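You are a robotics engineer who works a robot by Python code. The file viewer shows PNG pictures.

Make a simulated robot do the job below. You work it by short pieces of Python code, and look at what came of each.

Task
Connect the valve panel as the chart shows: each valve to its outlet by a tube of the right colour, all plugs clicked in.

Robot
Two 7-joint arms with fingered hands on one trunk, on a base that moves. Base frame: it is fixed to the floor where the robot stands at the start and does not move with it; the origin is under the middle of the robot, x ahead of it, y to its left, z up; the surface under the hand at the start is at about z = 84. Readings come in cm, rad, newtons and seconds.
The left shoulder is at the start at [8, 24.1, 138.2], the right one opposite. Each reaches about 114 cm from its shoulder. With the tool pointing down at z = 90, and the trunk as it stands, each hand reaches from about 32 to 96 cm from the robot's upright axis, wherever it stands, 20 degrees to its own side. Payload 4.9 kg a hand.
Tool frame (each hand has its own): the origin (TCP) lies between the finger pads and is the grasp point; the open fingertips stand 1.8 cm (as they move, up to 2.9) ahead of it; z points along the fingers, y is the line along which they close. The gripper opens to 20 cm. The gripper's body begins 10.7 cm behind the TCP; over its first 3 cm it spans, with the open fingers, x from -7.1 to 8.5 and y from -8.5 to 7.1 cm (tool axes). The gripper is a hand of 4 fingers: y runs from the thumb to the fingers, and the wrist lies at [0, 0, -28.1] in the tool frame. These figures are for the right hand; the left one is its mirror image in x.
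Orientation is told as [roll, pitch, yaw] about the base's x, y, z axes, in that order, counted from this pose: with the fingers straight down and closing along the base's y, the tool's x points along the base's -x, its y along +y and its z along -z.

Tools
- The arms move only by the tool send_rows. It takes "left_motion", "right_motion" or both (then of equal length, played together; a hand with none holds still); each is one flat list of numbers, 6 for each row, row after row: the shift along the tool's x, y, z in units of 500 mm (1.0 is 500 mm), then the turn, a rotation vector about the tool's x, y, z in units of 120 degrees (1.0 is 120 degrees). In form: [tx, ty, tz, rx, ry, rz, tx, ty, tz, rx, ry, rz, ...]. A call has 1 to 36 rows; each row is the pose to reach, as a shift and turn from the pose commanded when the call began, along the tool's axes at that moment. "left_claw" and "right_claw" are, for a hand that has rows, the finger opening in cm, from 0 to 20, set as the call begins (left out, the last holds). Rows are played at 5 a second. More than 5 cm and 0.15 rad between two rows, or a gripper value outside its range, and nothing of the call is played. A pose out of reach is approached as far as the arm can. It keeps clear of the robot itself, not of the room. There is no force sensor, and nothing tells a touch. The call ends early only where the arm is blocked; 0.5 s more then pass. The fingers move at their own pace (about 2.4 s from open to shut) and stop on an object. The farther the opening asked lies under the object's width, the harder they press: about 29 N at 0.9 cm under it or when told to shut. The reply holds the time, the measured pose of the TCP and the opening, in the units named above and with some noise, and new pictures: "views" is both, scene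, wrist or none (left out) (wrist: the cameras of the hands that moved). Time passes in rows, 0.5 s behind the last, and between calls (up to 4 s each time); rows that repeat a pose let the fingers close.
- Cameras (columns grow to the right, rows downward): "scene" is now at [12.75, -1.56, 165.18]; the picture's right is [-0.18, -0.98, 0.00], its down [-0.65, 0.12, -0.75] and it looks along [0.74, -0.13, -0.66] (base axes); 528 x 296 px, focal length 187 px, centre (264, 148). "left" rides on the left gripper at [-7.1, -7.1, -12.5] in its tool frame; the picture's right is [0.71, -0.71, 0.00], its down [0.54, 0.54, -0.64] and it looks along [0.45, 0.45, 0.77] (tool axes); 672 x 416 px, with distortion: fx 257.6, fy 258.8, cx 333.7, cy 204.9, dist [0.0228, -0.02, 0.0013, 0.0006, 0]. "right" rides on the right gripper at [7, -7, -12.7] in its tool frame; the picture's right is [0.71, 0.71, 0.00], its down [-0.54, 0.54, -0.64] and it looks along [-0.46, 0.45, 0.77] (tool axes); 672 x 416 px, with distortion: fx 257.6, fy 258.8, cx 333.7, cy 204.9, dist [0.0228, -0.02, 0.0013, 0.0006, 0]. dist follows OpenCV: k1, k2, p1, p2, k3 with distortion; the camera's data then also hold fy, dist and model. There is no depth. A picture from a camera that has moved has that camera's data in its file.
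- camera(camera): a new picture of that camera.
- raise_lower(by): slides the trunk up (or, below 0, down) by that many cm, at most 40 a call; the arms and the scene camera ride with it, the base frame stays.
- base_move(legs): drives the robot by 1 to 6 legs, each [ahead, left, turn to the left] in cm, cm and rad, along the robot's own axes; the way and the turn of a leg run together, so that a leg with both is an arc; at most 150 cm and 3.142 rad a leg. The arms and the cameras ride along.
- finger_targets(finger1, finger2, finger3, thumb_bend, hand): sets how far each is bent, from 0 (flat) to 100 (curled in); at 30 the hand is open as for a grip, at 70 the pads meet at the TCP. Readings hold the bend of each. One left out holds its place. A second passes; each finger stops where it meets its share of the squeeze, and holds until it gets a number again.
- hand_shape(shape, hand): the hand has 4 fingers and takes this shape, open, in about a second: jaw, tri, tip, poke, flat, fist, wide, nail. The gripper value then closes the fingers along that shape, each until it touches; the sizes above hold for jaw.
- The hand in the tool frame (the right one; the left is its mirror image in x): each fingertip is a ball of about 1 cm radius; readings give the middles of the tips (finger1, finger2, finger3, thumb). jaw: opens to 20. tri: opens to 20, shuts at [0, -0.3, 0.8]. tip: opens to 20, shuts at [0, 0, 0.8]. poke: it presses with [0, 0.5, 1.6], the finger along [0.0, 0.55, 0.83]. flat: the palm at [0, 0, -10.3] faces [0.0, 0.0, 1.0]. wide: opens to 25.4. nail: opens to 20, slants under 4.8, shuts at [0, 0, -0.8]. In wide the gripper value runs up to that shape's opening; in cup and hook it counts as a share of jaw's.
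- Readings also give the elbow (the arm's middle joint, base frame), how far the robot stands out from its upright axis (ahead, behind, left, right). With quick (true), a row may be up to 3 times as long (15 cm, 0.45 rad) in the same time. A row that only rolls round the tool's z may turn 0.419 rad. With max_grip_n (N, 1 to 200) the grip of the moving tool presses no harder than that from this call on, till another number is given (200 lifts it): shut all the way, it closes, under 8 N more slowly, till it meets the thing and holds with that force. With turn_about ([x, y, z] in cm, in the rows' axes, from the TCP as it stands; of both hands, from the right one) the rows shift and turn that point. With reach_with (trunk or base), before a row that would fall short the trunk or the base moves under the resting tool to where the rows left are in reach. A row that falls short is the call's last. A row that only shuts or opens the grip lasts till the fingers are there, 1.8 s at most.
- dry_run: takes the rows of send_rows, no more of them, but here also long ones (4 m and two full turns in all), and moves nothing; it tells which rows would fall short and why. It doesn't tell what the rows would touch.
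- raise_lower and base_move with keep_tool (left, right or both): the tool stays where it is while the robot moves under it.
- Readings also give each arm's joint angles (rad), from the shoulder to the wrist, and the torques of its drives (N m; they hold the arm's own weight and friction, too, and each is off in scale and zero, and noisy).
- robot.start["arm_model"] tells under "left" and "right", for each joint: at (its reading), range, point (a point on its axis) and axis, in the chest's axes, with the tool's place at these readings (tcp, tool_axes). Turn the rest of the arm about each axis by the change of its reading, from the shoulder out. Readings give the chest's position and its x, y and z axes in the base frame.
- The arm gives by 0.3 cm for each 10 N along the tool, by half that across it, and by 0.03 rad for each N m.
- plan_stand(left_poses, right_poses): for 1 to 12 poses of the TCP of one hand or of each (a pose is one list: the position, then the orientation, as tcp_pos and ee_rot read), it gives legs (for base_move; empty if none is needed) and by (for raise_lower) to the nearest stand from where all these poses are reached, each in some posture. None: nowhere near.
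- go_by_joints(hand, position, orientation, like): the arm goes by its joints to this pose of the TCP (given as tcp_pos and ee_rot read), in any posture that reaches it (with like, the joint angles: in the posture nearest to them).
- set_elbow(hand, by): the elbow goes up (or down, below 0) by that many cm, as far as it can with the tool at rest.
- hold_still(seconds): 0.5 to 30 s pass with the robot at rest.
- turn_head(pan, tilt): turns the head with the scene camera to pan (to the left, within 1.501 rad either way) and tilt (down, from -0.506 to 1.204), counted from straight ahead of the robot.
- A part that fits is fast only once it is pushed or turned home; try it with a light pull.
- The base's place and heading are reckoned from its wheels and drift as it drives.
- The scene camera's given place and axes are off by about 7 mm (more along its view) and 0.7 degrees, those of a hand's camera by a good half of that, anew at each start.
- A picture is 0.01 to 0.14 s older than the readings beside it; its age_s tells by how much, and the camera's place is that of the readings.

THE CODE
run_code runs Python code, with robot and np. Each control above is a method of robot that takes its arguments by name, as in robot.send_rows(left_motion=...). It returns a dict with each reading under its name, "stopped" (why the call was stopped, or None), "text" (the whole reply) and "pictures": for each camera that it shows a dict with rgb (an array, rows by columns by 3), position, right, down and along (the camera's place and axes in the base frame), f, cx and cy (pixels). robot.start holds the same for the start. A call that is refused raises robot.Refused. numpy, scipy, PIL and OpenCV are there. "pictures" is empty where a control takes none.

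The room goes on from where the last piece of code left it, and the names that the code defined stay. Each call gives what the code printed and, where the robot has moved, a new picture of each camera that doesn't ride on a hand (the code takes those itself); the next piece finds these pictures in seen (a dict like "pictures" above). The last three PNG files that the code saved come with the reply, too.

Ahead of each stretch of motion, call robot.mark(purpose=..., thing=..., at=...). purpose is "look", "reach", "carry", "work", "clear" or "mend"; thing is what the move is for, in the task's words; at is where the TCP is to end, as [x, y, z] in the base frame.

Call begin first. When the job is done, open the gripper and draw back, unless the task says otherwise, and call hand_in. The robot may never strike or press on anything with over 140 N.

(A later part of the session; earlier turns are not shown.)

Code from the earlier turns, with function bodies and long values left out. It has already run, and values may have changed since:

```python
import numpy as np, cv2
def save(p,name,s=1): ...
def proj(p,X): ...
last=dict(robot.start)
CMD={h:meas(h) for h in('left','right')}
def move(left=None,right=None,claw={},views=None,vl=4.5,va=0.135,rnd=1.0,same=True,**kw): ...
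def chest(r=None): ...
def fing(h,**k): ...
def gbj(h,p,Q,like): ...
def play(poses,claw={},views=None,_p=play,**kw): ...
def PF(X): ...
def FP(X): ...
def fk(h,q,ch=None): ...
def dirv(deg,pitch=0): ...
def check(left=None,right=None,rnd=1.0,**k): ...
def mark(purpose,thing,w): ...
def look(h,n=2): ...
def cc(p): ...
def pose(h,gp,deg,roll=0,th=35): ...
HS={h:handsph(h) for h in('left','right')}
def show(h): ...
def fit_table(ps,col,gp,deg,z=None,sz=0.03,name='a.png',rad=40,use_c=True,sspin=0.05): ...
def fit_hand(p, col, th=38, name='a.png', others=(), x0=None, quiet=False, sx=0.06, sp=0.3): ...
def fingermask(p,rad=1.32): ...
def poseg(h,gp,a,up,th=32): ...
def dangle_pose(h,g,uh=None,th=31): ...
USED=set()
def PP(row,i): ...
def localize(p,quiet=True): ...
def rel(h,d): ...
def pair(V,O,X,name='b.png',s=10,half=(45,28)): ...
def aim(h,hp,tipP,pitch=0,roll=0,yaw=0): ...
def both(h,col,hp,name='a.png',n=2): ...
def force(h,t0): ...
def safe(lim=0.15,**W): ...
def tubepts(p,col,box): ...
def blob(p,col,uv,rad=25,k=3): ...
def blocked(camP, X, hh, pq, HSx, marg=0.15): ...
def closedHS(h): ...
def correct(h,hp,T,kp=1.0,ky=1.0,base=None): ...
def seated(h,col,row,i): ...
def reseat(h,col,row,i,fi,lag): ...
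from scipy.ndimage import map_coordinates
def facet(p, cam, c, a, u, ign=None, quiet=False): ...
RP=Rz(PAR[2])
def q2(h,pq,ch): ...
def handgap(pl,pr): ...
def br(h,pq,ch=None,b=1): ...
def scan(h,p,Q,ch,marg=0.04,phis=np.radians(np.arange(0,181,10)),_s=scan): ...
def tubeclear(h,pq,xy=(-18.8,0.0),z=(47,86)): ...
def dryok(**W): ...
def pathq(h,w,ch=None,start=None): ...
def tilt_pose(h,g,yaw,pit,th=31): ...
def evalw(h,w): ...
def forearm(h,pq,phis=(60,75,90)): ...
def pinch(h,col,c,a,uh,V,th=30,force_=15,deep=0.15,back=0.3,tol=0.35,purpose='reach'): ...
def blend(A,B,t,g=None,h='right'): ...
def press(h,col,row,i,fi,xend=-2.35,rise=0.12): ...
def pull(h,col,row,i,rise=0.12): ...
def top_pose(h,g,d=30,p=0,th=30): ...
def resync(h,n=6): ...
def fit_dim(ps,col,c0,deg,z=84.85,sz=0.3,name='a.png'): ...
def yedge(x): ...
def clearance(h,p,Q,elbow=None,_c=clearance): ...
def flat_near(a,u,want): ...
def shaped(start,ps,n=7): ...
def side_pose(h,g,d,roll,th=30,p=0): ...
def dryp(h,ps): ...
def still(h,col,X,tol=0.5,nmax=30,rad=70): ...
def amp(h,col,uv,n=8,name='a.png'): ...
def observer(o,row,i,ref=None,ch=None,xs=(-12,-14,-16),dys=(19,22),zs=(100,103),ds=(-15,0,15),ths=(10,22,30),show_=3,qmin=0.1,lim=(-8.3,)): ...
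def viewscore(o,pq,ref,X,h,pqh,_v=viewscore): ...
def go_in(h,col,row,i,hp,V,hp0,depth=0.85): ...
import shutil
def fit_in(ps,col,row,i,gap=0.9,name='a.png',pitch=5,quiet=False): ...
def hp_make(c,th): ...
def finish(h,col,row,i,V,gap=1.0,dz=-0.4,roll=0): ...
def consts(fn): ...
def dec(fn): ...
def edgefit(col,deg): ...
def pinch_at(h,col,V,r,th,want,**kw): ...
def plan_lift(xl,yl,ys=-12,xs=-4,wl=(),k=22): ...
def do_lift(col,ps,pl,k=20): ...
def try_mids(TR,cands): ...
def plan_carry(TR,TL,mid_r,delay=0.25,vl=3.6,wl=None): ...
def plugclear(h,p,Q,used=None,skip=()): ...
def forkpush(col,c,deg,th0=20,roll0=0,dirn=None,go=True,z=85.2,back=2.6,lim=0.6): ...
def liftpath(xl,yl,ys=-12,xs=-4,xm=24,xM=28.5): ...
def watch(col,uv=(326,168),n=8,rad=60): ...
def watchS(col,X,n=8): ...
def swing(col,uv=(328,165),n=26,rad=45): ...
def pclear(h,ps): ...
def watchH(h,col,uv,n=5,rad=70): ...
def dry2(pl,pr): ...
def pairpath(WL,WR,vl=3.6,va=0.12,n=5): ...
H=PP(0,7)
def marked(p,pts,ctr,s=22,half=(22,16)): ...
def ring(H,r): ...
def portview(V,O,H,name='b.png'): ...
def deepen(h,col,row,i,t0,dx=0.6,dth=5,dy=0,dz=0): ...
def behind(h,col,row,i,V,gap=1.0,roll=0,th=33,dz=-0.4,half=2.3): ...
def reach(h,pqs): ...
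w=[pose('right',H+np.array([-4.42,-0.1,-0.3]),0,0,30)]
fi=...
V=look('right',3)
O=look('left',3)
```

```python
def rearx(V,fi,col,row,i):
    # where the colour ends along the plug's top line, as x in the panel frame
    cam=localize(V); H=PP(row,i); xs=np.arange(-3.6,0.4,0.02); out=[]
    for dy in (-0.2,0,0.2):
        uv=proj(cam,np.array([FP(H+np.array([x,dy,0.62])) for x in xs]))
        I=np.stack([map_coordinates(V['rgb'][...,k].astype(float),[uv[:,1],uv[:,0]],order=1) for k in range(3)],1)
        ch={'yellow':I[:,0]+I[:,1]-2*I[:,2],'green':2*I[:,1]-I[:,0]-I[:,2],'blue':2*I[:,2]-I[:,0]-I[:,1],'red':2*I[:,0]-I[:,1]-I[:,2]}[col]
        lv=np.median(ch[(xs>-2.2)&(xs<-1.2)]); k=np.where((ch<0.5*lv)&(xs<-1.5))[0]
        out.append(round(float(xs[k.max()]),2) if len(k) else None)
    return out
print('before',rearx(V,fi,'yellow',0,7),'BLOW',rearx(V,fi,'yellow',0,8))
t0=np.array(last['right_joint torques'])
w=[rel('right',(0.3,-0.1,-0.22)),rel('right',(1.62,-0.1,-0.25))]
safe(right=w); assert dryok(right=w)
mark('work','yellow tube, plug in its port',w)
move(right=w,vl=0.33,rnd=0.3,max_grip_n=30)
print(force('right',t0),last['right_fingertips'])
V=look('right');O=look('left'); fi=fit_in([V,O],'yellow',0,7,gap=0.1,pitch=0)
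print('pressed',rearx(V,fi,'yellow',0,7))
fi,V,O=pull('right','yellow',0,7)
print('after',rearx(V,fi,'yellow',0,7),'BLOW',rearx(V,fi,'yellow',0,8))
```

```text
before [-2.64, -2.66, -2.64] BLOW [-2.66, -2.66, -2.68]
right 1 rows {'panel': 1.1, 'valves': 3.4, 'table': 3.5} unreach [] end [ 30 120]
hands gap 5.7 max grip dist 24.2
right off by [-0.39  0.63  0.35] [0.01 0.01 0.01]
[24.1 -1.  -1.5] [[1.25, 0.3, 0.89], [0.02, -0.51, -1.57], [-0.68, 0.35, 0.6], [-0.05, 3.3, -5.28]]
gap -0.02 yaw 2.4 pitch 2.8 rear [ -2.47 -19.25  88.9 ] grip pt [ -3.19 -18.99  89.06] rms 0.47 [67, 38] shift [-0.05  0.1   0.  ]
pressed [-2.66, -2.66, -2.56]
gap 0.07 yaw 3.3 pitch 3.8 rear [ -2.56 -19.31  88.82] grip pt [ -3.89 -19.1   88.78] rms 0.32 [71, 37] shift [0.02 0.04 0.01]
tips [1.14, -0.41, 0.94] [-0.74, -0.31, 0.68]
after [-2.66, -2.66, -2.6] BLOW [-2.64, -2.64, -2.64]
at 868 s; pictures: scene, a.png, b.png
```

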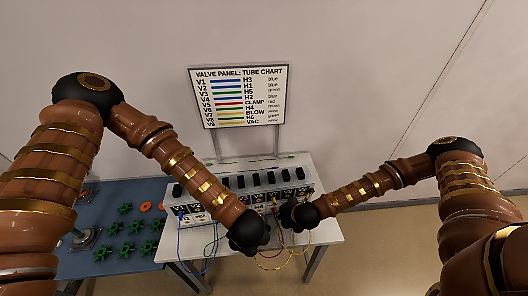

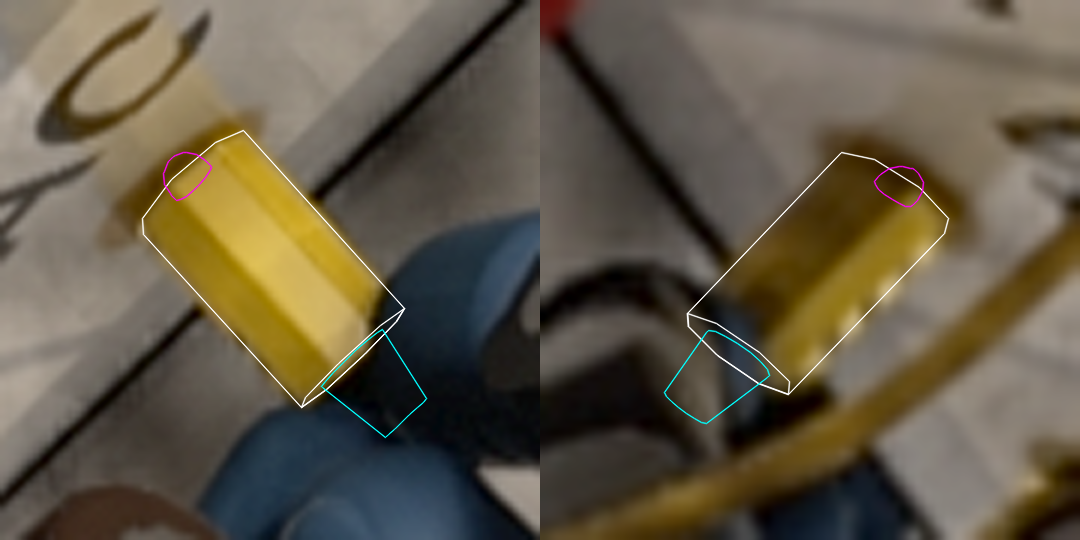

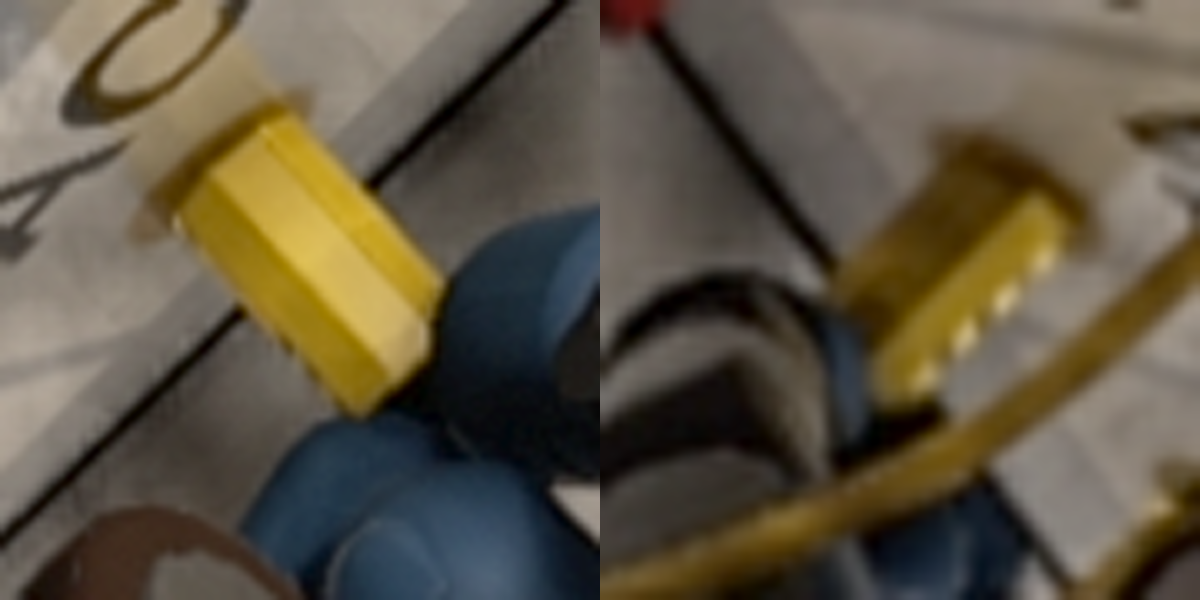

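```python
VL=look('left',1); hpL=fit_hand(VL,'yellow',22,name='b.png',sp=0.05)
H=PP(1,8)
thp=np.degrees(np.arcsin(hpL['a'][2]))
TL=aim('left',hpL,H+np.array([-1.3,0,0]),pitch=max(2,28-thp))
for ro in (28,20,12,5):
    TO=side_pose('right',(-10,-42,97),0,ro,22)
    WR=[rel('right',(-0.6,0,5)),side_pose('right',(-8,-31,98),0,ro*0.6,22),TO,TO]
    WL=[CMD['left'],blend(CMD['left'],TL,0.4,g=np.array([-13,-11,100.5]),h='left'),blend(CMD['left'],TL,0.9,g=np.array([-8,-24,99.]),h='left'),TL]
    print('roll',ro)
    pl,pr,ok=pairpath(WL,WR,vl=3.0,n=3)
    if ok: break
print(len(pl),ok)
```

```text
left c [-0.01 -0.49  0.89] tip [-0.07 -3.04  1.78] theta 19.2 yaw 1.1 spin -1 pinch behind/above 0.32 -0.32 rms 0.28 n 119 sd [0.06 0.04 0.12] [1.5 3.2]
roll 28
left 16 rows {'panel': 3.0, 'valves': 5.2} unreach []
right 16 rows {'panel': 2.7, 'valves': 5.0, 'table': 4.2} unreach []
hands gap 4.6 max grip dist 23.2
True True {} {(0, 7): (1.2, 1.4), (0, 6): (1.9, 1.8), (1, 6): (2.4, -0.9), (0, 8): (1.6, 1.4)}
16 True
at 868 s; pictures: scene, b.png
```

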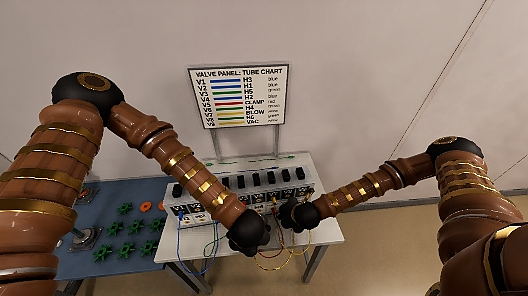

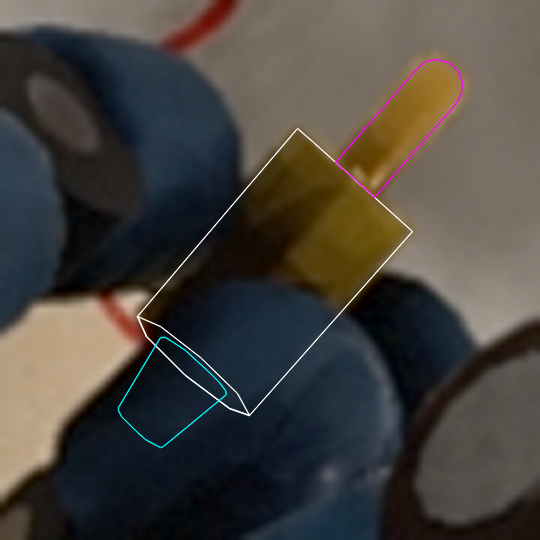

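```python
mark('clear','yellow tube, plug in VAC',WR[:1])
fing('right',finger1=66,finger3=66.5)
mark('carry','yellow tube, plug to V9',pl)
play({'left':pl,'right':pr},max_grip_n=15)
show('right')
hp,V,O=both('left','yellow',hpL)
portview(V,O,H); save(O,'r.png',1.5); print(H,len(V['ports']),len(O['ports']))
```

```text
right [66.0, 81.0, 66.0, 100.0] [[1.92, -0.05, 0.81], [0.02, -0.51, -1.5], [-2.01, -0.01, 0.75], [-0.05, 3.3, -5.28]] 5.74
left off by [0.12 0.15 0.37] [0. 0. 0.]
right off by [ 0.13 -0.06  0.36] [-0.  0. -0.]
right grip [ -9.87 -41.95  97.35] q [ 1.39  2.01 -2.55  2.23 -2.61 -0.09  1.66] elbow [-38.99 -64.78 157.13] tips [[1.92, -0.07, 0.9], [-0.01, -0.45, -1.61], [-2.01, -0.01, 0.75], [-0.05, 3.3, -5.28]]
left tip [ -1.46 -25.3   97.78] yaw 0.3 pitch 12.3 | tool tip [-0.06 -3.06  1.63] theta 15.6 behind 0.29 rms 0.26 [113, 55]
[  0.   -25.55  97.47] 2 0
at 874 s; pictures: scene, a.png, b.png, r.png
```

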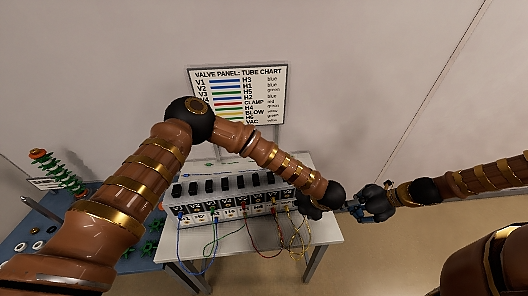

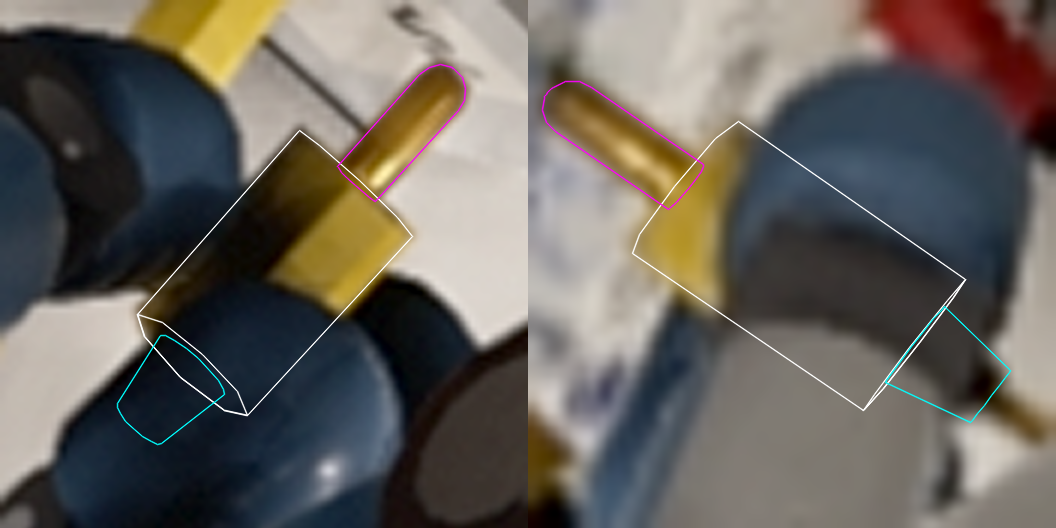

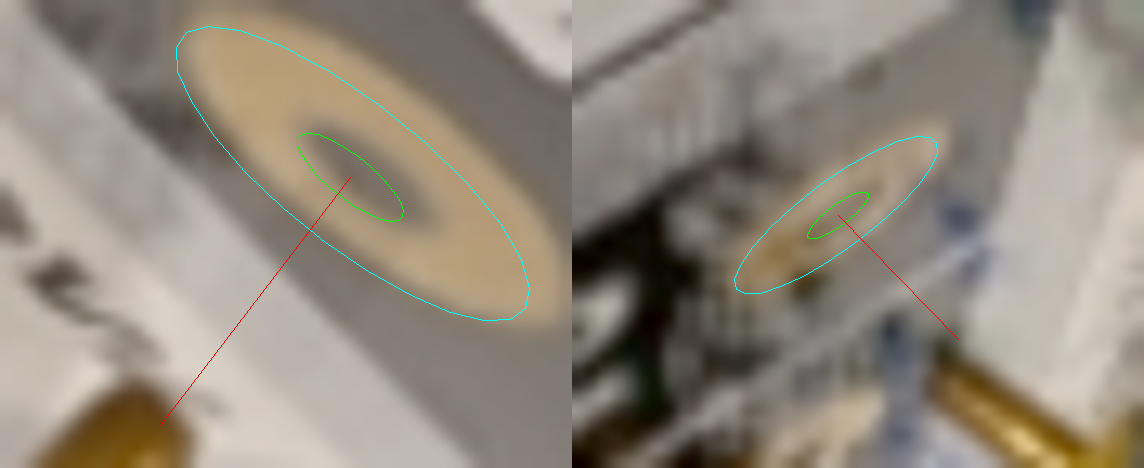

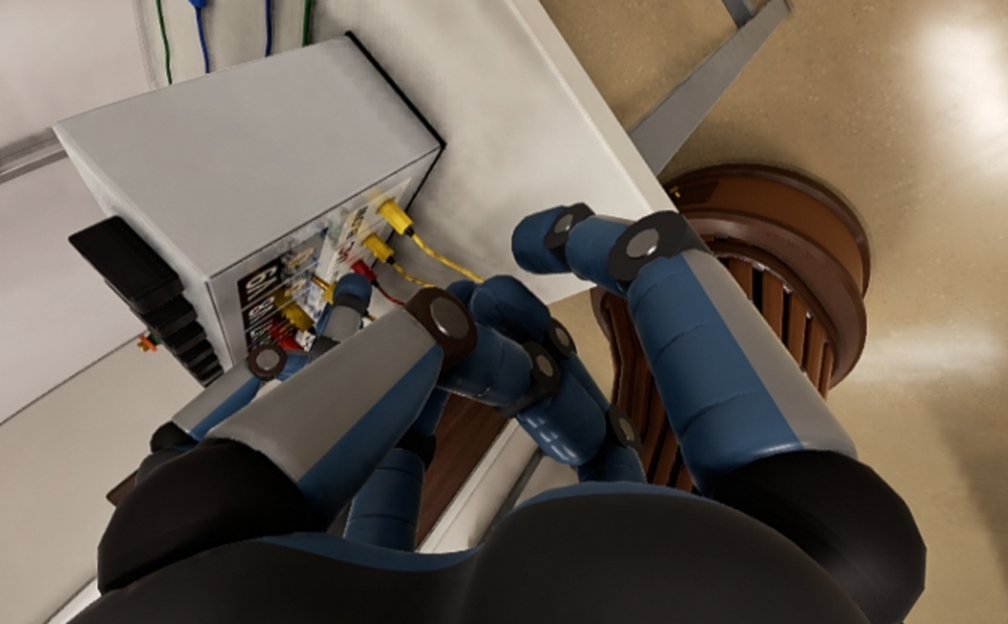

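```python
t0=np.array(last['left_joint torques'])
hq=dict(hp); hq['tipP']=hp['tipP']-np.array([0,0,0.04])
fi,V,O=go_in('left','yellow',1,8,hq,V,hp,depth=0.65)
print(force('left',t0)); portview(V,O,H,'c.png')
```

```text
left tip [ -1.49 -25.25  97.9 ] yaw 1.2 pitch 13.9 | tool tip [-0.11 -3.09  1.51] theta 14.0 behind 0.30 rms 0.26 [115]
left 1 rows {'panel': 0.9, 'valves': 3.1} unreach [] end [ 30 120]
hands gap 6.0 max grip dist 18.2
gap 1.02 yaw 0.4 pitch 2.5 rear [ -3.52 -25.58  97.32] grip pt [ -2.44 -25.62  97.43] rms 0.27 [25, 4] shift [-0.04  0.09 -0.07]
[[-1.49, 0.14, 1.2], [-0.01, -0.5, -1.5], [1.52, 0.02, 1.11], [-0.06, 3.31, -5.34]] [ -2.34 -25.64  97.47] [ -2.33 -25.8   97.37]
[ 2.5 -0.8  1.8]
at 876 s; pictures: scene, a.png, b.png, c.png
```

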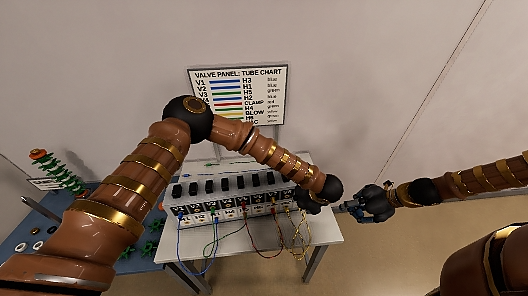

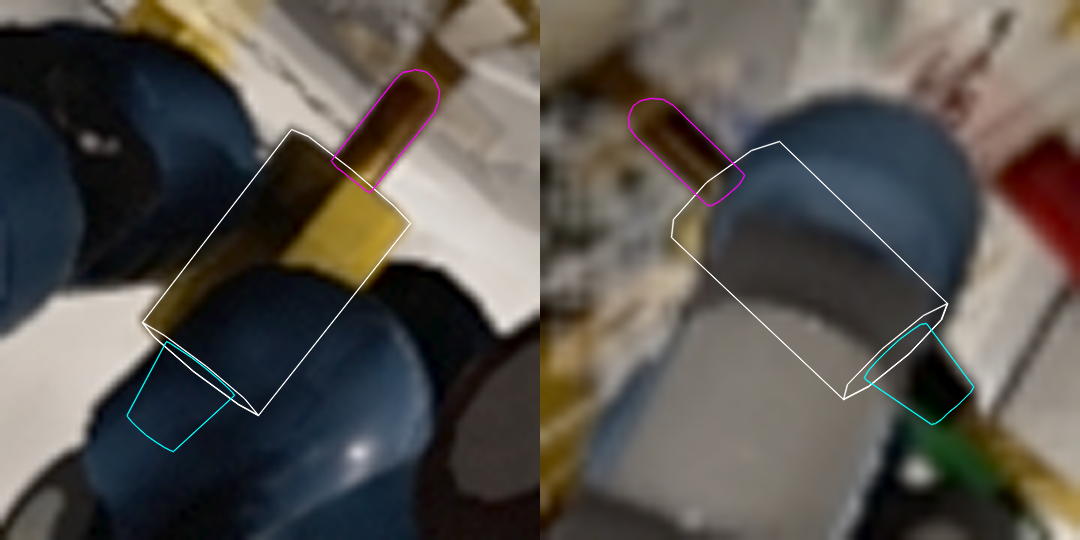

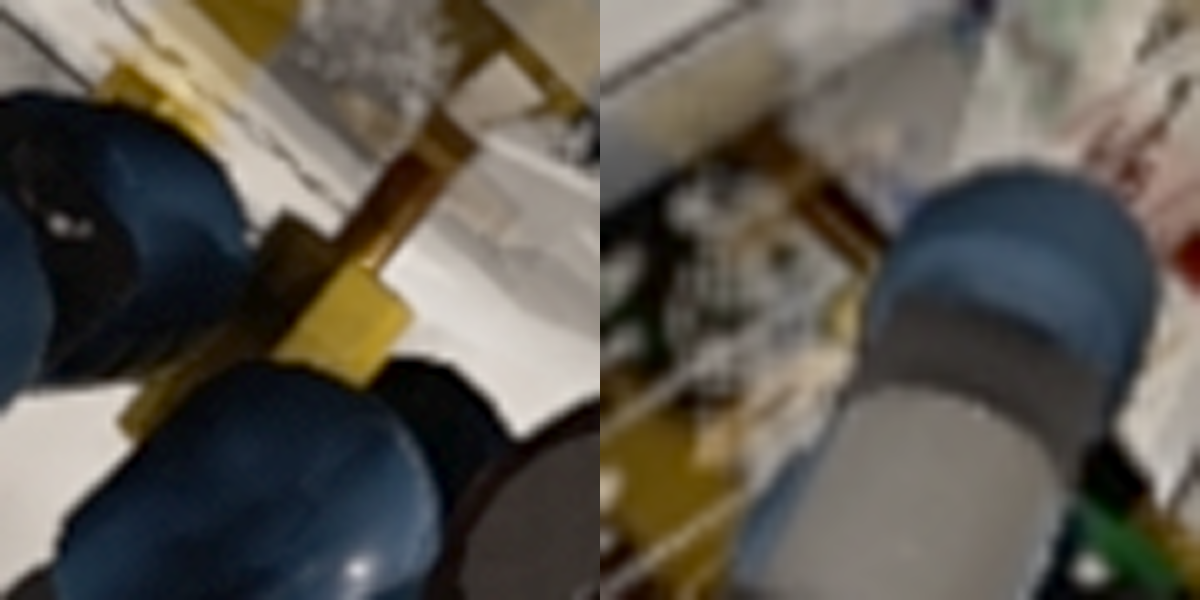

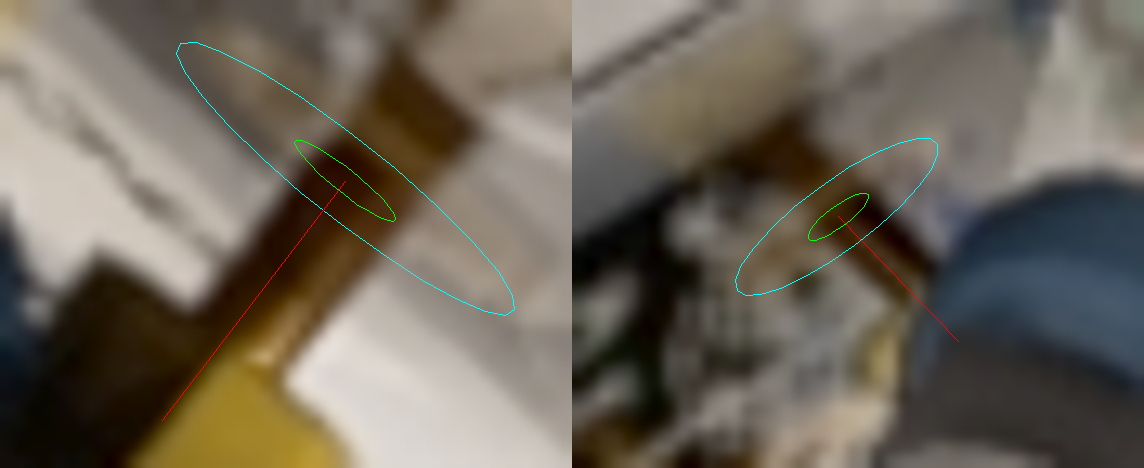

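```python
fi,V,O=deepen('left','yellow',1,8,t0,dx=0.6,dth=4,dy=0.05,dz=0.05)
```

```text
left 1 rows {'panel': 0.7, 'valves': 2.9} unreach [] end [ 30 120]
hands gap 6.0 max grip dist 18.5
left [67.0, 81.0, 67.0, 100.0] [[-1.6, 0.11, 1.11], [-0.06, -0.52, -1.6], [1.33, 0.03, 1.02], [-0.06, 3.31, -5.34]] 5.86
left off by [-0.01  0.31  0.18] [-0.  0. -0.]
gap 0.90 yaw -1.3 pitch 2.3 rear [ -3.4  -25.47  97.34] grip pt [ -2.04 -25.63  97.36] rms 0.17 [21, 4] shift [-0.08  0.   -0.05]
[ 6.7 -1.8  0.3] [[-1.53, 0.35, 0.96], [-0.06, -0.52, -1.6], [1.4, 0.31, 1.03], [-0.06, 3.31, -5.34]]
at 879 s; pictures: scene, a.png, b.png
```

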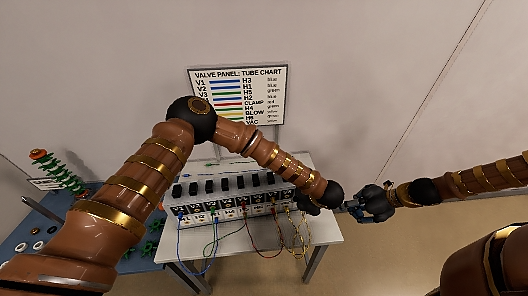

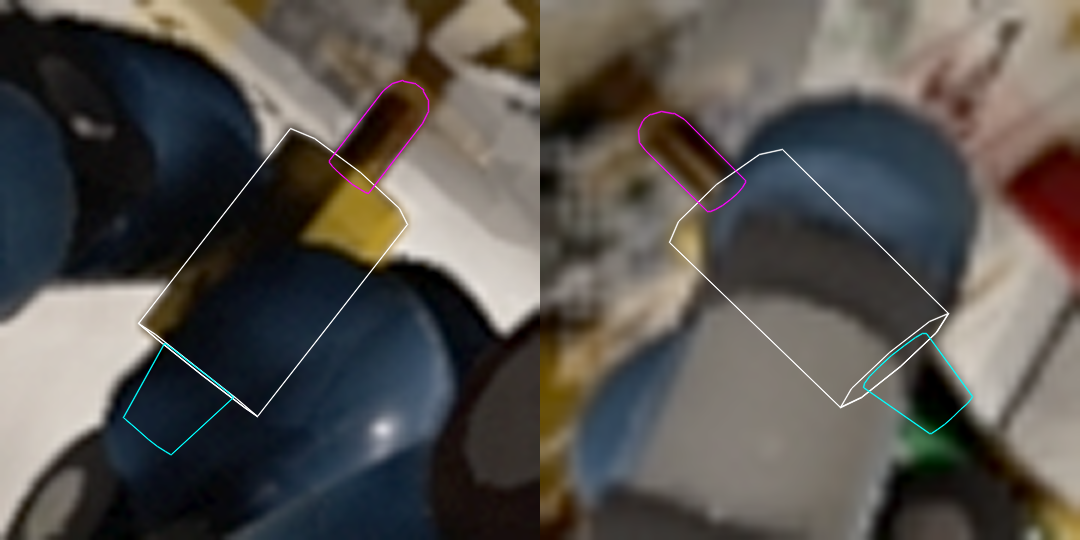

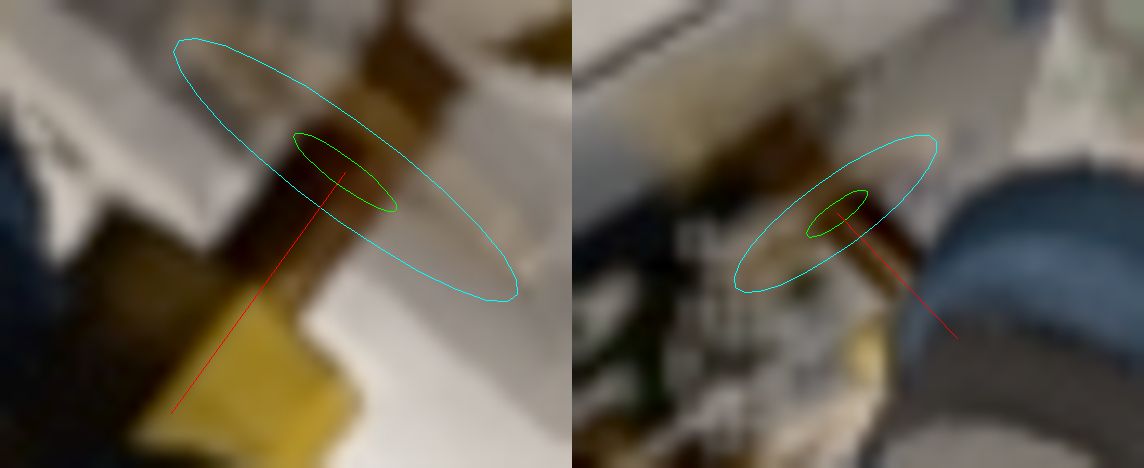

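```python
def finish(h,col,row,i,V,gap=0.95,dz=-0.35,roll=0,th=33):
    fi,V,O=behind(h,col,row,i,V,gap=gap,dz=dz,roll=roll,th=th)
    shutil.copy('b.png','c.png')
    assert 0.3<fi['gap']<1.25 and abs(fi['a'][2])<0.22 and fi['rms']<0.45 and fi['cover']>0.8,'plug not standing in the port'
    assert abs(fi['gp'][0]-(fi['rear'][0]-0.92))<0.6,'hand not behind the plug'
    fi,V,O=press(h,col,row,i,fi)
    if fi['gap']<0.16: fi,V,O=pull(h,col,row,i)
    print('rear',rearx(V,fi,col,row,i))
    return fi,V,O
fi,V,O=finish('left','yellow',1,8,V)
print(USED)
```

```text
left 1 rows {'panel': 3.4, 'valves': 5.7} unreach [] end [ 30 120]
hands gap 4.8 max grip dist 17.7
left [64.0, 81.0, 65.0, 100.0] [[-2.54, -0.05, 0.96], [-0.04, -0.6, -1.65], [2.13, 0.0, 0.83], [-0.06, 3.31, -5.34]] 5.95
left off by [0.06 0.27 0.22] [ 0.    0.   -0.01]
gap 0.99 yaw -2.3 pitch 5.7 rear [ -3.47 -25.4   97.12] grip pt [ -4.65 -25.31  97.43] rms 0.14 [82, 36] shift [-0.01 -0.01 -0.01]
cover 1.0
left [69.0, 81.0, 70.0, 100.0] [[-1.14, 0.0, 0.75], [0.03, -0.44, -1.46], [0.93, 0.01, 0.71], [-0.06, 3.31, -5.34]] 5.59
left off by [-0.54  0.54  0.24] [ 0.01  0.01 -0.  ]
force [12.3 -2.6 -2.1] [-1.13, 0.51, 0.86] [0.84, 0.49, 0.72]
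gap 0.02 yaw 0.3 pitch 2.4 rear [ -2.52 -25.56  97.38] grip pt [ -2.95 -25.71  97.41] rms 0.25 [62, 34] shift [-0.04 -0.06 -0.18]
left off by [ 0.29 -0.01  0.13] [ 0. -0. -0.]
gap 0.02 yaw -0.5 pitch 1.4 rear [ -2.51 -25.52  97.42] grip pt [ -3.58 -25.65  97.15] rms 0.26 [70, 40] shift [-0.01 -0.07 -0.12]
tips [-1.2, -0.19, 0.82] [0.92, -0.12, 0.72]
rear [-2.54, -2.56, -2.56]
{(0, 7), (1, 2), (0, 4), (1, 8), (1, 4), (0, 6), (0, 2), (1, 0), (1, 6), (0, 8)}
at 888 s; pictures: scene, c.png, a.png, b.png
```

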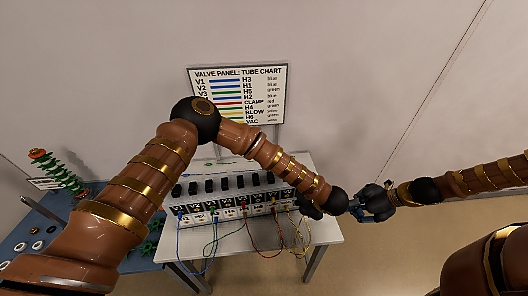

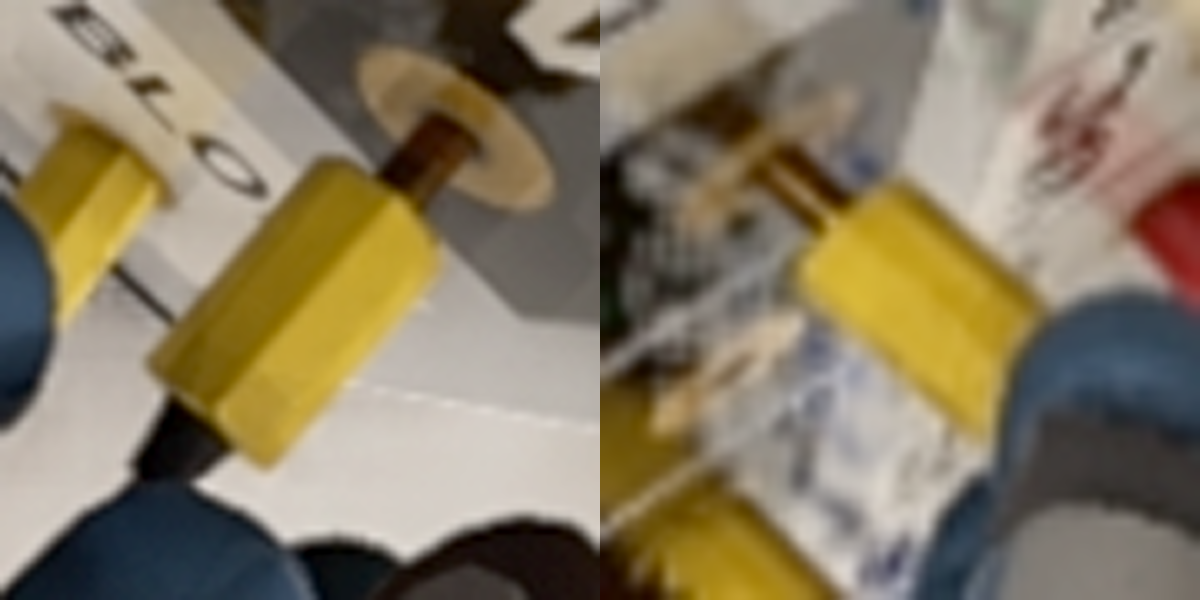

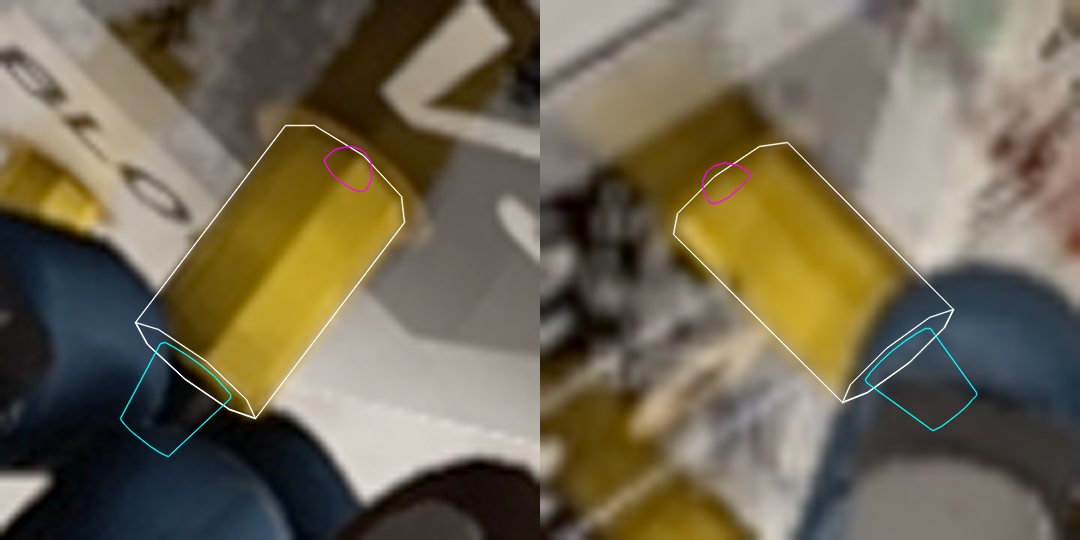

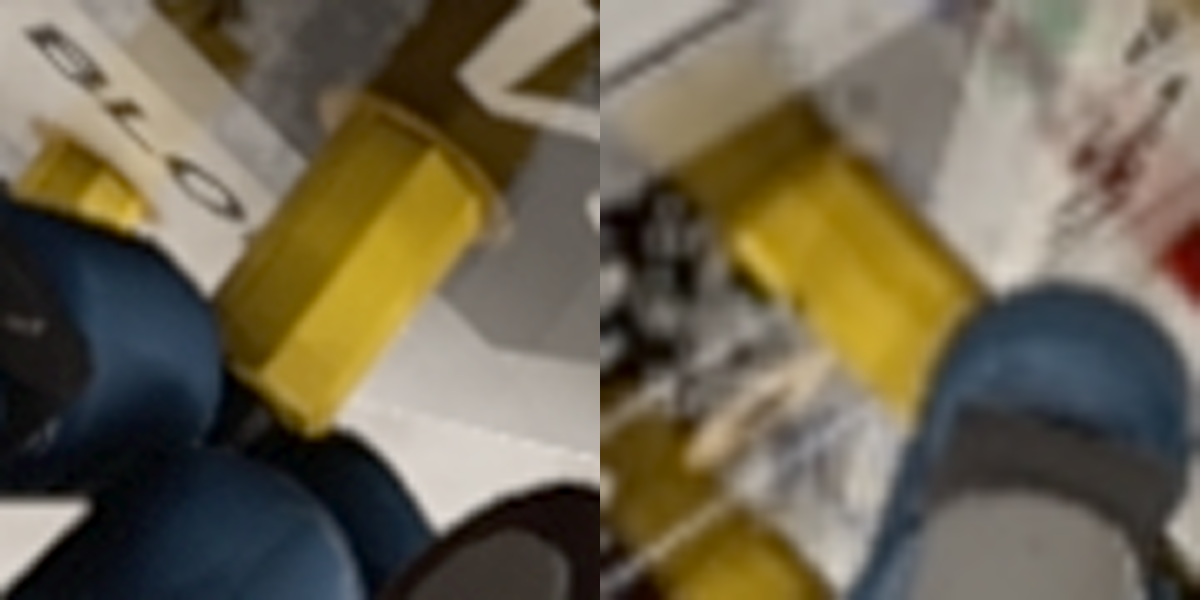

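```python
q=np.array(last['right_joint angles']); qf=q+np.array([0,0,0,0,np.pi,0,-np.pi]); qf[5]=-q[5]
print(q,qf)
P0=fk('right',q); 
print([ (PF(fk('right',q+(qf-q)*t)[0])).round(1).tolist() for t in (0,0.25,0.5,0.75,1)])
for th in (-35,-25,-15):
  for ro in (0,-5):
    for g,d in (((14.95,-31.2,85.25),-93),((14.95,-31.2,87),-93),((17,-37,85.2),-80)):
        pq=side_pose('right',g,d,ro,th)
        print(th,ro,g,{k:round(float(v),1) for k,v in clearance('right',*pq).items() if v<6},round(q2('right',pq,chest()),2))
```

```text
[ 1.39  2.02 -2.55  2.23 -2.61 -0.09  1.66] [ 1.39  2.02 -2.55  2.23  0.53  0.09 -1.48]
[[-10.6, -42.3, 98.3], [-9.7, -43.8, 97.9], [-10.5, -44.5, 97.3], [-11.3, -43.6, 97.3], [-10.6, -42.2, 98.3]]
-35 0 (14.95, -31.2, 85.25) {'panel': 0.2, 'table': 0.1} 0.85
-35 0 (14.95, -31.2, 87) {'panel': 0.2, 'table': 1.9} 0.83
-35 0 (17, -37, 85.2) {'table': 0.1} 0.67
-35 -5 (14.95, -31.2, 85.25) {'panel': 0.2, 'table': -0.1} 0.76
-35 -5 (14.95, -31.2, 87) {'panel': 0.2, 'table': 1.6} 0.75
-35 -5 (17, -37, 85.2) {'table': -0.2} 0.64
-25 0 (14.95, -31.2, 85.25) {'panel': -0.1, 'valves': 5.3, 'table': 0.1} 0.82
-25 0 (14.95, -31.2, 87) {'panel': -0.1, 'valves': 5.3, 'table': 1.9} 0.8
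-25 0 (17, -37, 85.2) {'panel': 6.0, 'table': 0.1} 0.67
-25 -5 (14.95, -31.2, 85.25) {'panel': -0.0, 'valves': 6.0, 'table': -0.1} 0.74
-25 -5 (14.95, -31.2, 87) {'panel': -0.0, 'valves': 6.0, 'table': 1.6} 0.72
-25 -5 (17, -37, 85.2) {'table': -0.2} 0.67
-15 0 (14.95, -31.2, 85.25) {'panel': -1.1, 'valves': 3.2, 'table': 0.1} 0.75
-15 0 (14.95, -31.2, 87) {'panel': -1.1, 'valves': 3.2, 'table': 1.9} 0.74
-15 0 (17, -37, 85.2) {'panel': 5.3, 'table': 0.1} 0.68
-15 -5 (14.95, -31.2, 85.25) {'panel': -0.3, 'valves': 4.1, 'table': -0.1} 0.68
-15 -5 (14.95, -31.2, 87) {'panel': -0.3, 'valves': 4.1, 'table': 1.6} 0.66
-15 -5 (17, -37, 85.2) {'panel': 5.8, 'table': -0.2} 0.66
at 888 s; pictures: none, as the robot has not moved
```

```python
res=[]
for th in (-25,-32,-40,-48):
  for d in (-75,-85,-93,-100,-108):
    for ro in (0,-5,-10):
        pq=side_pose('right',(14.95,-31.35,85.2+abs(ro)*0.012),d,ro,th)
        cl=clearance('right',*pq)
        C=np.array([PF(x) for x in pq[0]+HS['right'][:,:3]@pq[1].T]); r_=HS['right'][:,3]
        dd=np.linalg.norm(np.maximum(0,np.maximum(np.array([0,-30.7,0])-C,C-np.array([10.4,30.7,104.2]))),axis=1)-r_
        k=int(np.argmin(dd)); low=np.sort(C[:,2]-r_)[2:4]-84.1
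        res.append((round(float(cl['panel']),2),th,d,ro,k,HS['right'][k].round(1).tolist(),low.round(1).tolist()))
for x in sorted(res,reverse=True)[:12]: print(x)
```

```text
(1.36, -25, -75, -10, 8, [2.8, 0.0, 0.8, 1.0], [0.9, 1.0])
(1.36, -32, -75, -10, 8, [2.8, 0.0, 0.8, 1.0], [0.8, 0.9])
(1.36, -40, -75, -10, 8, [2.8, 0.0, 0.8, 1.0], [0.7, 0.7])
(1.36, -48, -75, -10, 8, [2.8, 0.0, 0.8, 1.0], [0.6, 0.7])
(1.34, -25, -75, -5, 8, [2.8, 0.0, 0.8, 1.0], [1.3, 1.3])
(1.34, -32, -75, -5, 8, [2.8, 0.0, 0.8, 1.0], [1.2, 1.2])
(1.34, -40, -75, -5, 8, [2.8, 0.0, 0.8, 1.0], [1.0, 1.1])
(1.34, -48, -75, -5, 8, [2.8, 0.0, 0.8, 1.0], [0.9, 0.9])
(1.33, -25, -75, 0, 8, [2.8, 0.0, 0.8, 1.0], [1.6, 1.6])
(1.33, -32, -75, 0, 8, [2.8, 0.0, 0.8, 1.0], [1.5, 1.5])
(1.33, -40, -75, 0, 8, [2.8, 0.0, 0.8, 1.0], [1.4, 1.4])
(1.33, -48, -75, 0, 8, [2.8, 0.0, 0.8, 1.0], [1.2, 1.2])
at 888 s; pictures: none, as the robot has not moved
```

```python
wl=[rel('left',(-1.5,0,4.5)),blend(CMD['left'],dangle_pose('left',(-9.5,-6.5,113.5)),0.6,g=np.array([-8,-15,109.]),h='left'),dangle_pose('left',(-9.5,-6.5,113.5))]
wr=[side_pose('right',(4,-43,97),-42,15,2),side_pose('right',(15.5,-38,93),-78,0,-22),side_pose('right',(15.6,-32.2,89.5),-82,0,-25)]
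safe(0.8,left=wl); assert dryok(left=wl)
mark('clear','yellow tube, plug in V9',wl)
fing('left',finger1=62.5,finger3=62.5)
move(left=wl,rnd=1.5,vl=4.0)
mark('reach','green tube, its plug',wr)
dec(gbj)
gbj('right',CMD['right'][0],CMD['right'][1],qf.tolist())
show('right'); resync('right',2)
print(check(right=wr),dryok(right=wr))
```

```text
left 18 rows {'panel': 3.3, 'valves': 5.5} unreach [] end [ 30 120]
hands gap 4.9 max grip dist 40.0
left [62.0, 81.0, 62.0, 100.0] [[-2.83, 0.02, 0.82], [0.04, -0.54, -1.62], [2.88, 0.04, 0.78], [-0.06, 3.31, -5.34]] 6.07
gbj : nop upd + NULL robot .go_by_joints + NULL|self h, p get_iter x swap blist0 swap get_iter for_iter =>x; float + NULL x call1 list_append jump_backward end_for ; swap =>x; R2rpy + NULL Q call1 get_iter x swap blist0 swap get_iter for_iter =>x; float + NULL x call1 list_append jump_backward end_for ; swap =>x; like get_iter x swap blist0 swap get_iter for_iter =>x; float + NULL x call1 list_append jump_backward end_for ; swap =>x; ('hand', 'position', 'orientat call_kw call1 =>r, p; Q btuple2 CMD h store_subscr print + NULL r, h '_joint angles' + [] loc + NULL r, h '_elbow' + [] call1 loc + NULL r, h '_tcp_pos' + [] call1 r 'time_s' [] call4 ; return_const swap ; swap =>x; reraise swap ; swap =>x; reraise swap ; swap =>x; reraise push_exc_info robot .Refused check_exc_match if_false =>e; print + NULL 'refused' e call2 ; pop_except None =>e; delete_fast return_const None =>e; delete_fast reraise reraise copy pop_except reraise
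[1.398, 1.993, -2.545, 2.211, 0.375, 0.094, -1.337] [ 17.41 -65.12 156.36] [ 46.76 -42.16  97.62] 900.0
right grip [ -9.91 -42.01  96.97] q [ 1.4   1.99 -2.54  2.21  0.38  0.09 -1.34] elbow [-39.47 -65.44 156.36] tips [[1.92, -0.07, 0.9], [-0.04, -0.47, -1.59], [-2.01, -0.01, 0.75], [-0.03, 3.25, -5.3]]
resync right [-0.07 -0.   -0.15] [ 0.2  0.1 -0.1]
right 14 rows {'panel': 1.9, 'table': 4.4} unreach [] end [ 30 120]
hands gap 30.9 max grip dist 45.0
True True
at 900 s; pictures: scene
```

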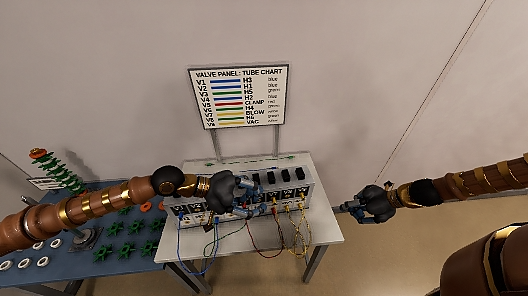

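```python
move(right=wr,rnd=2.0,vl=3.5)
show('right'); resync('right',3)
V=look('right'); save(V,'r.png',1.5)
c,deg=fit_table([V],'green',(14.8,-33.8,84.72),-93,z=84.72)
```

```text
right grip [ 15.57 -32.14  89.56] q [ 0.9   1.44 -2.    1.3  -1.11  1.04  1.64] elbow [-18.77 -56.26 133.98] tips [[1.92, -0.07, 0.9], [-0.03, -0.4, -1.53], [-2.01, -0.01, 0.75], [-0.03, 3.25, -5.3]]
resync right [-0.11  0.03  0.21] [-0.1  0.2  0.2]
green [ 14.55 -33.8   84.73] yaw -93.8 pitch/spin [-0.2  1.3] rms px 0.18 n 130
at 907 s; pictures: scene, r.png, a.png
```

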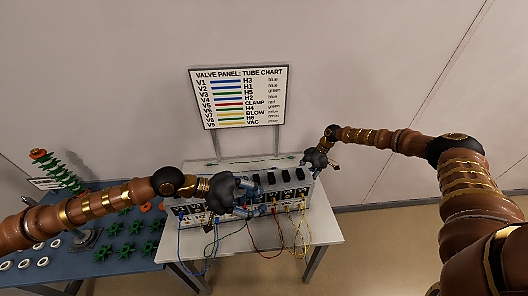

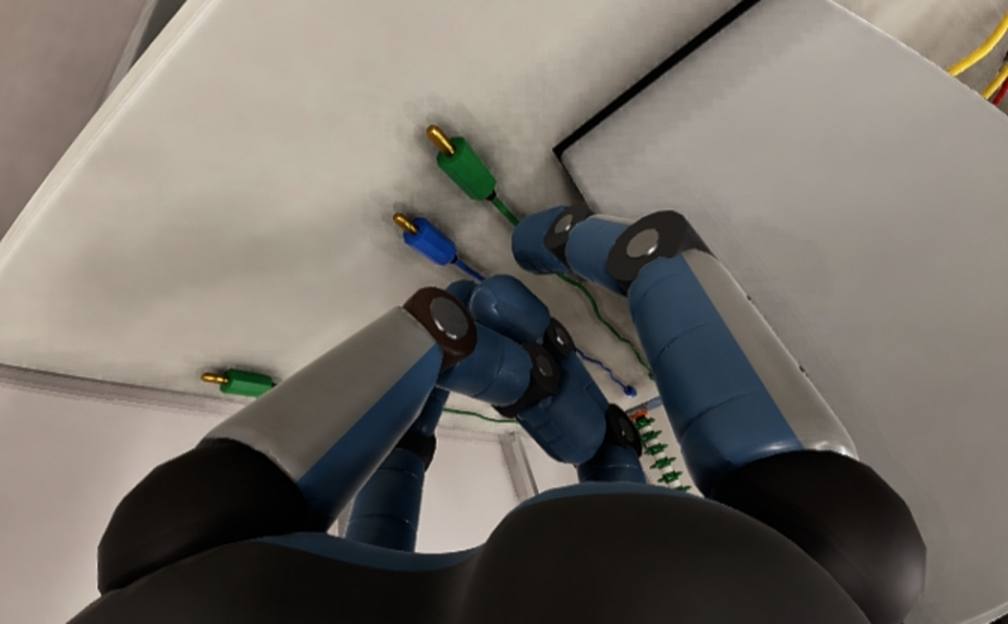

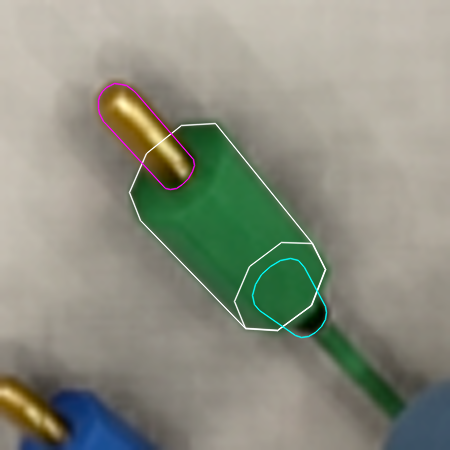

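```python
h='right'
g0=c-dirv(deg)*2.5; g0[2]=85.2
xe=16.6; g1=np.array([xe,yedge(xe)+0.15,85.2]); gm=g0+0.45*(g1-g0)+np.array([-0.25,0,0])
w1=[side_pose(h,g0+[0,0,1.6],-82,0,-25),side_pose(h,g0,-82,0,-25)]
w2=[side_pose(h,gm,-82,0,-20),side_pose(h,g1,-82,0,10)]
safe(0.7,right=w1+w2); assert dryok(right=w1+w2)
mark('reach','green tube, its plug',w1)
fing(h,finger1=69.2,finger3=69.2)
move(right=w1,vl=1.6,rnd=0.6,max_grip_n=15)
mark('work','green tube, slide its plug to the table edge',w2)
move(right=w2,vl=1.2,va=0.07)
V=look('right'); save(V,'r.png',1.5); show('right')
```

```text
right 8 rows {'panel': 1.3, 'table': 0.0} unreach [] end [ 30 120]
hands gap 32.3 max grip dist 53.2
right [69.0, 81.0, 69.0, 100.0] [[1.27, 0.0, 0.86], [0.05, -0.53, -1.59], [-1.17, -0.03, 0.75], [0.02, 3.19, -5.34]] 5.55
right grip [ 16.73 -42.9   85.2 ] q [ 0.77  1.57 -2.23  1.39 -1.63  1.    2.13] elbow [-14.93 -52.47 138.41] tips [[1.22, -0.08, 0.8], [0.08, -0.51, -1.6], [-1.17, -0.03, 0.75], [0.02, 3.29, -5.26]]
at 913 s; pictures: scene, r.png
```

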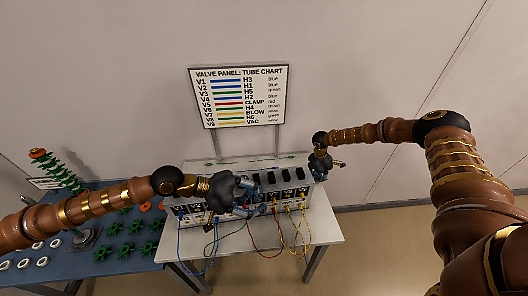

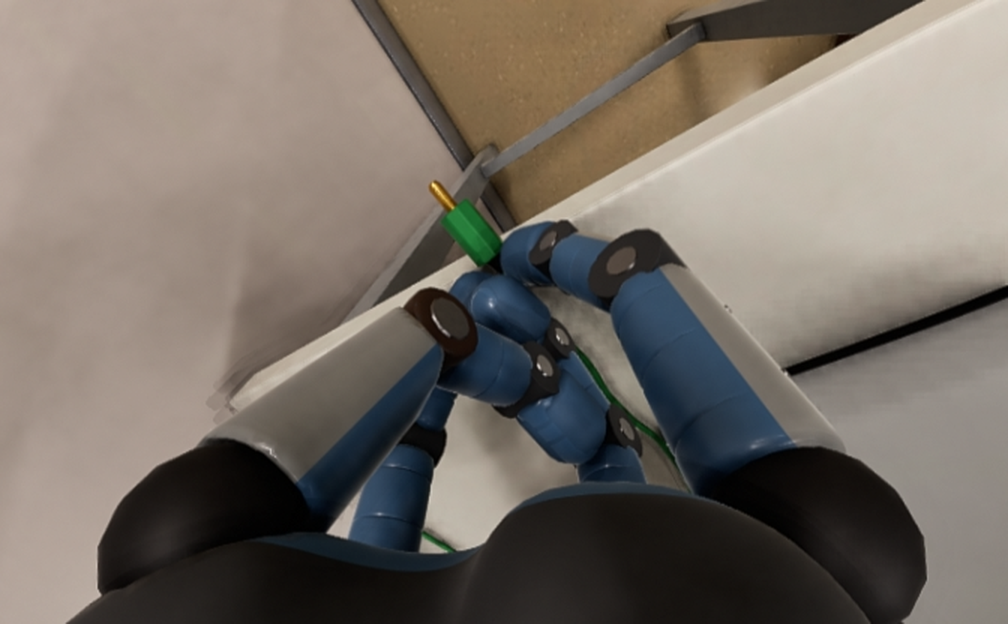

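```python
mark('reach','green tube, its plug',[CMD['right']])
fing('right',finger1=63,finger3=63)
V,r=edgefit('green',-81)
c,a,u=r
u2=facet(V,cc(V),FP(c),RP@a,RP@u,fingermask(V))
uh=flat_near(a,u2[0]@RP,np.array([0,0,1.])); print(uh,yedge(c[0]))
pq=poseg('right',c-a*0.3-uh*0.3,a,uh,28); print({k:round(float(v),1) for k,v in clearance('right',*pq).items() if v<6},reach('right',[pq]))
```

```text
right [66.0, 80.0, 64.0, 100.0] [[2.19, 0.08, 0.8], [0.07, -0.5, -1.54], [-2.48, 0.05, 0.85], [0.05, 3.28, -5.35]] 5.76
green [ 16.87 -45.14  84.37] a [ 0.1  -0.98 -0.19] u [-0.21 -0.2   0.96] rms 0.16 n 162 sd [0.04 0.03 0.11] [0.2 1.6 2.5]
facet: turn 2.3 contrast 7.7 rows 15
[-0.25 -0.21  0.95] -43.10554495877405
{'panel': 3.5, 'valves': 4.7, 'table': 0.6} True
at 915 s; pictures: scene, a.png
```

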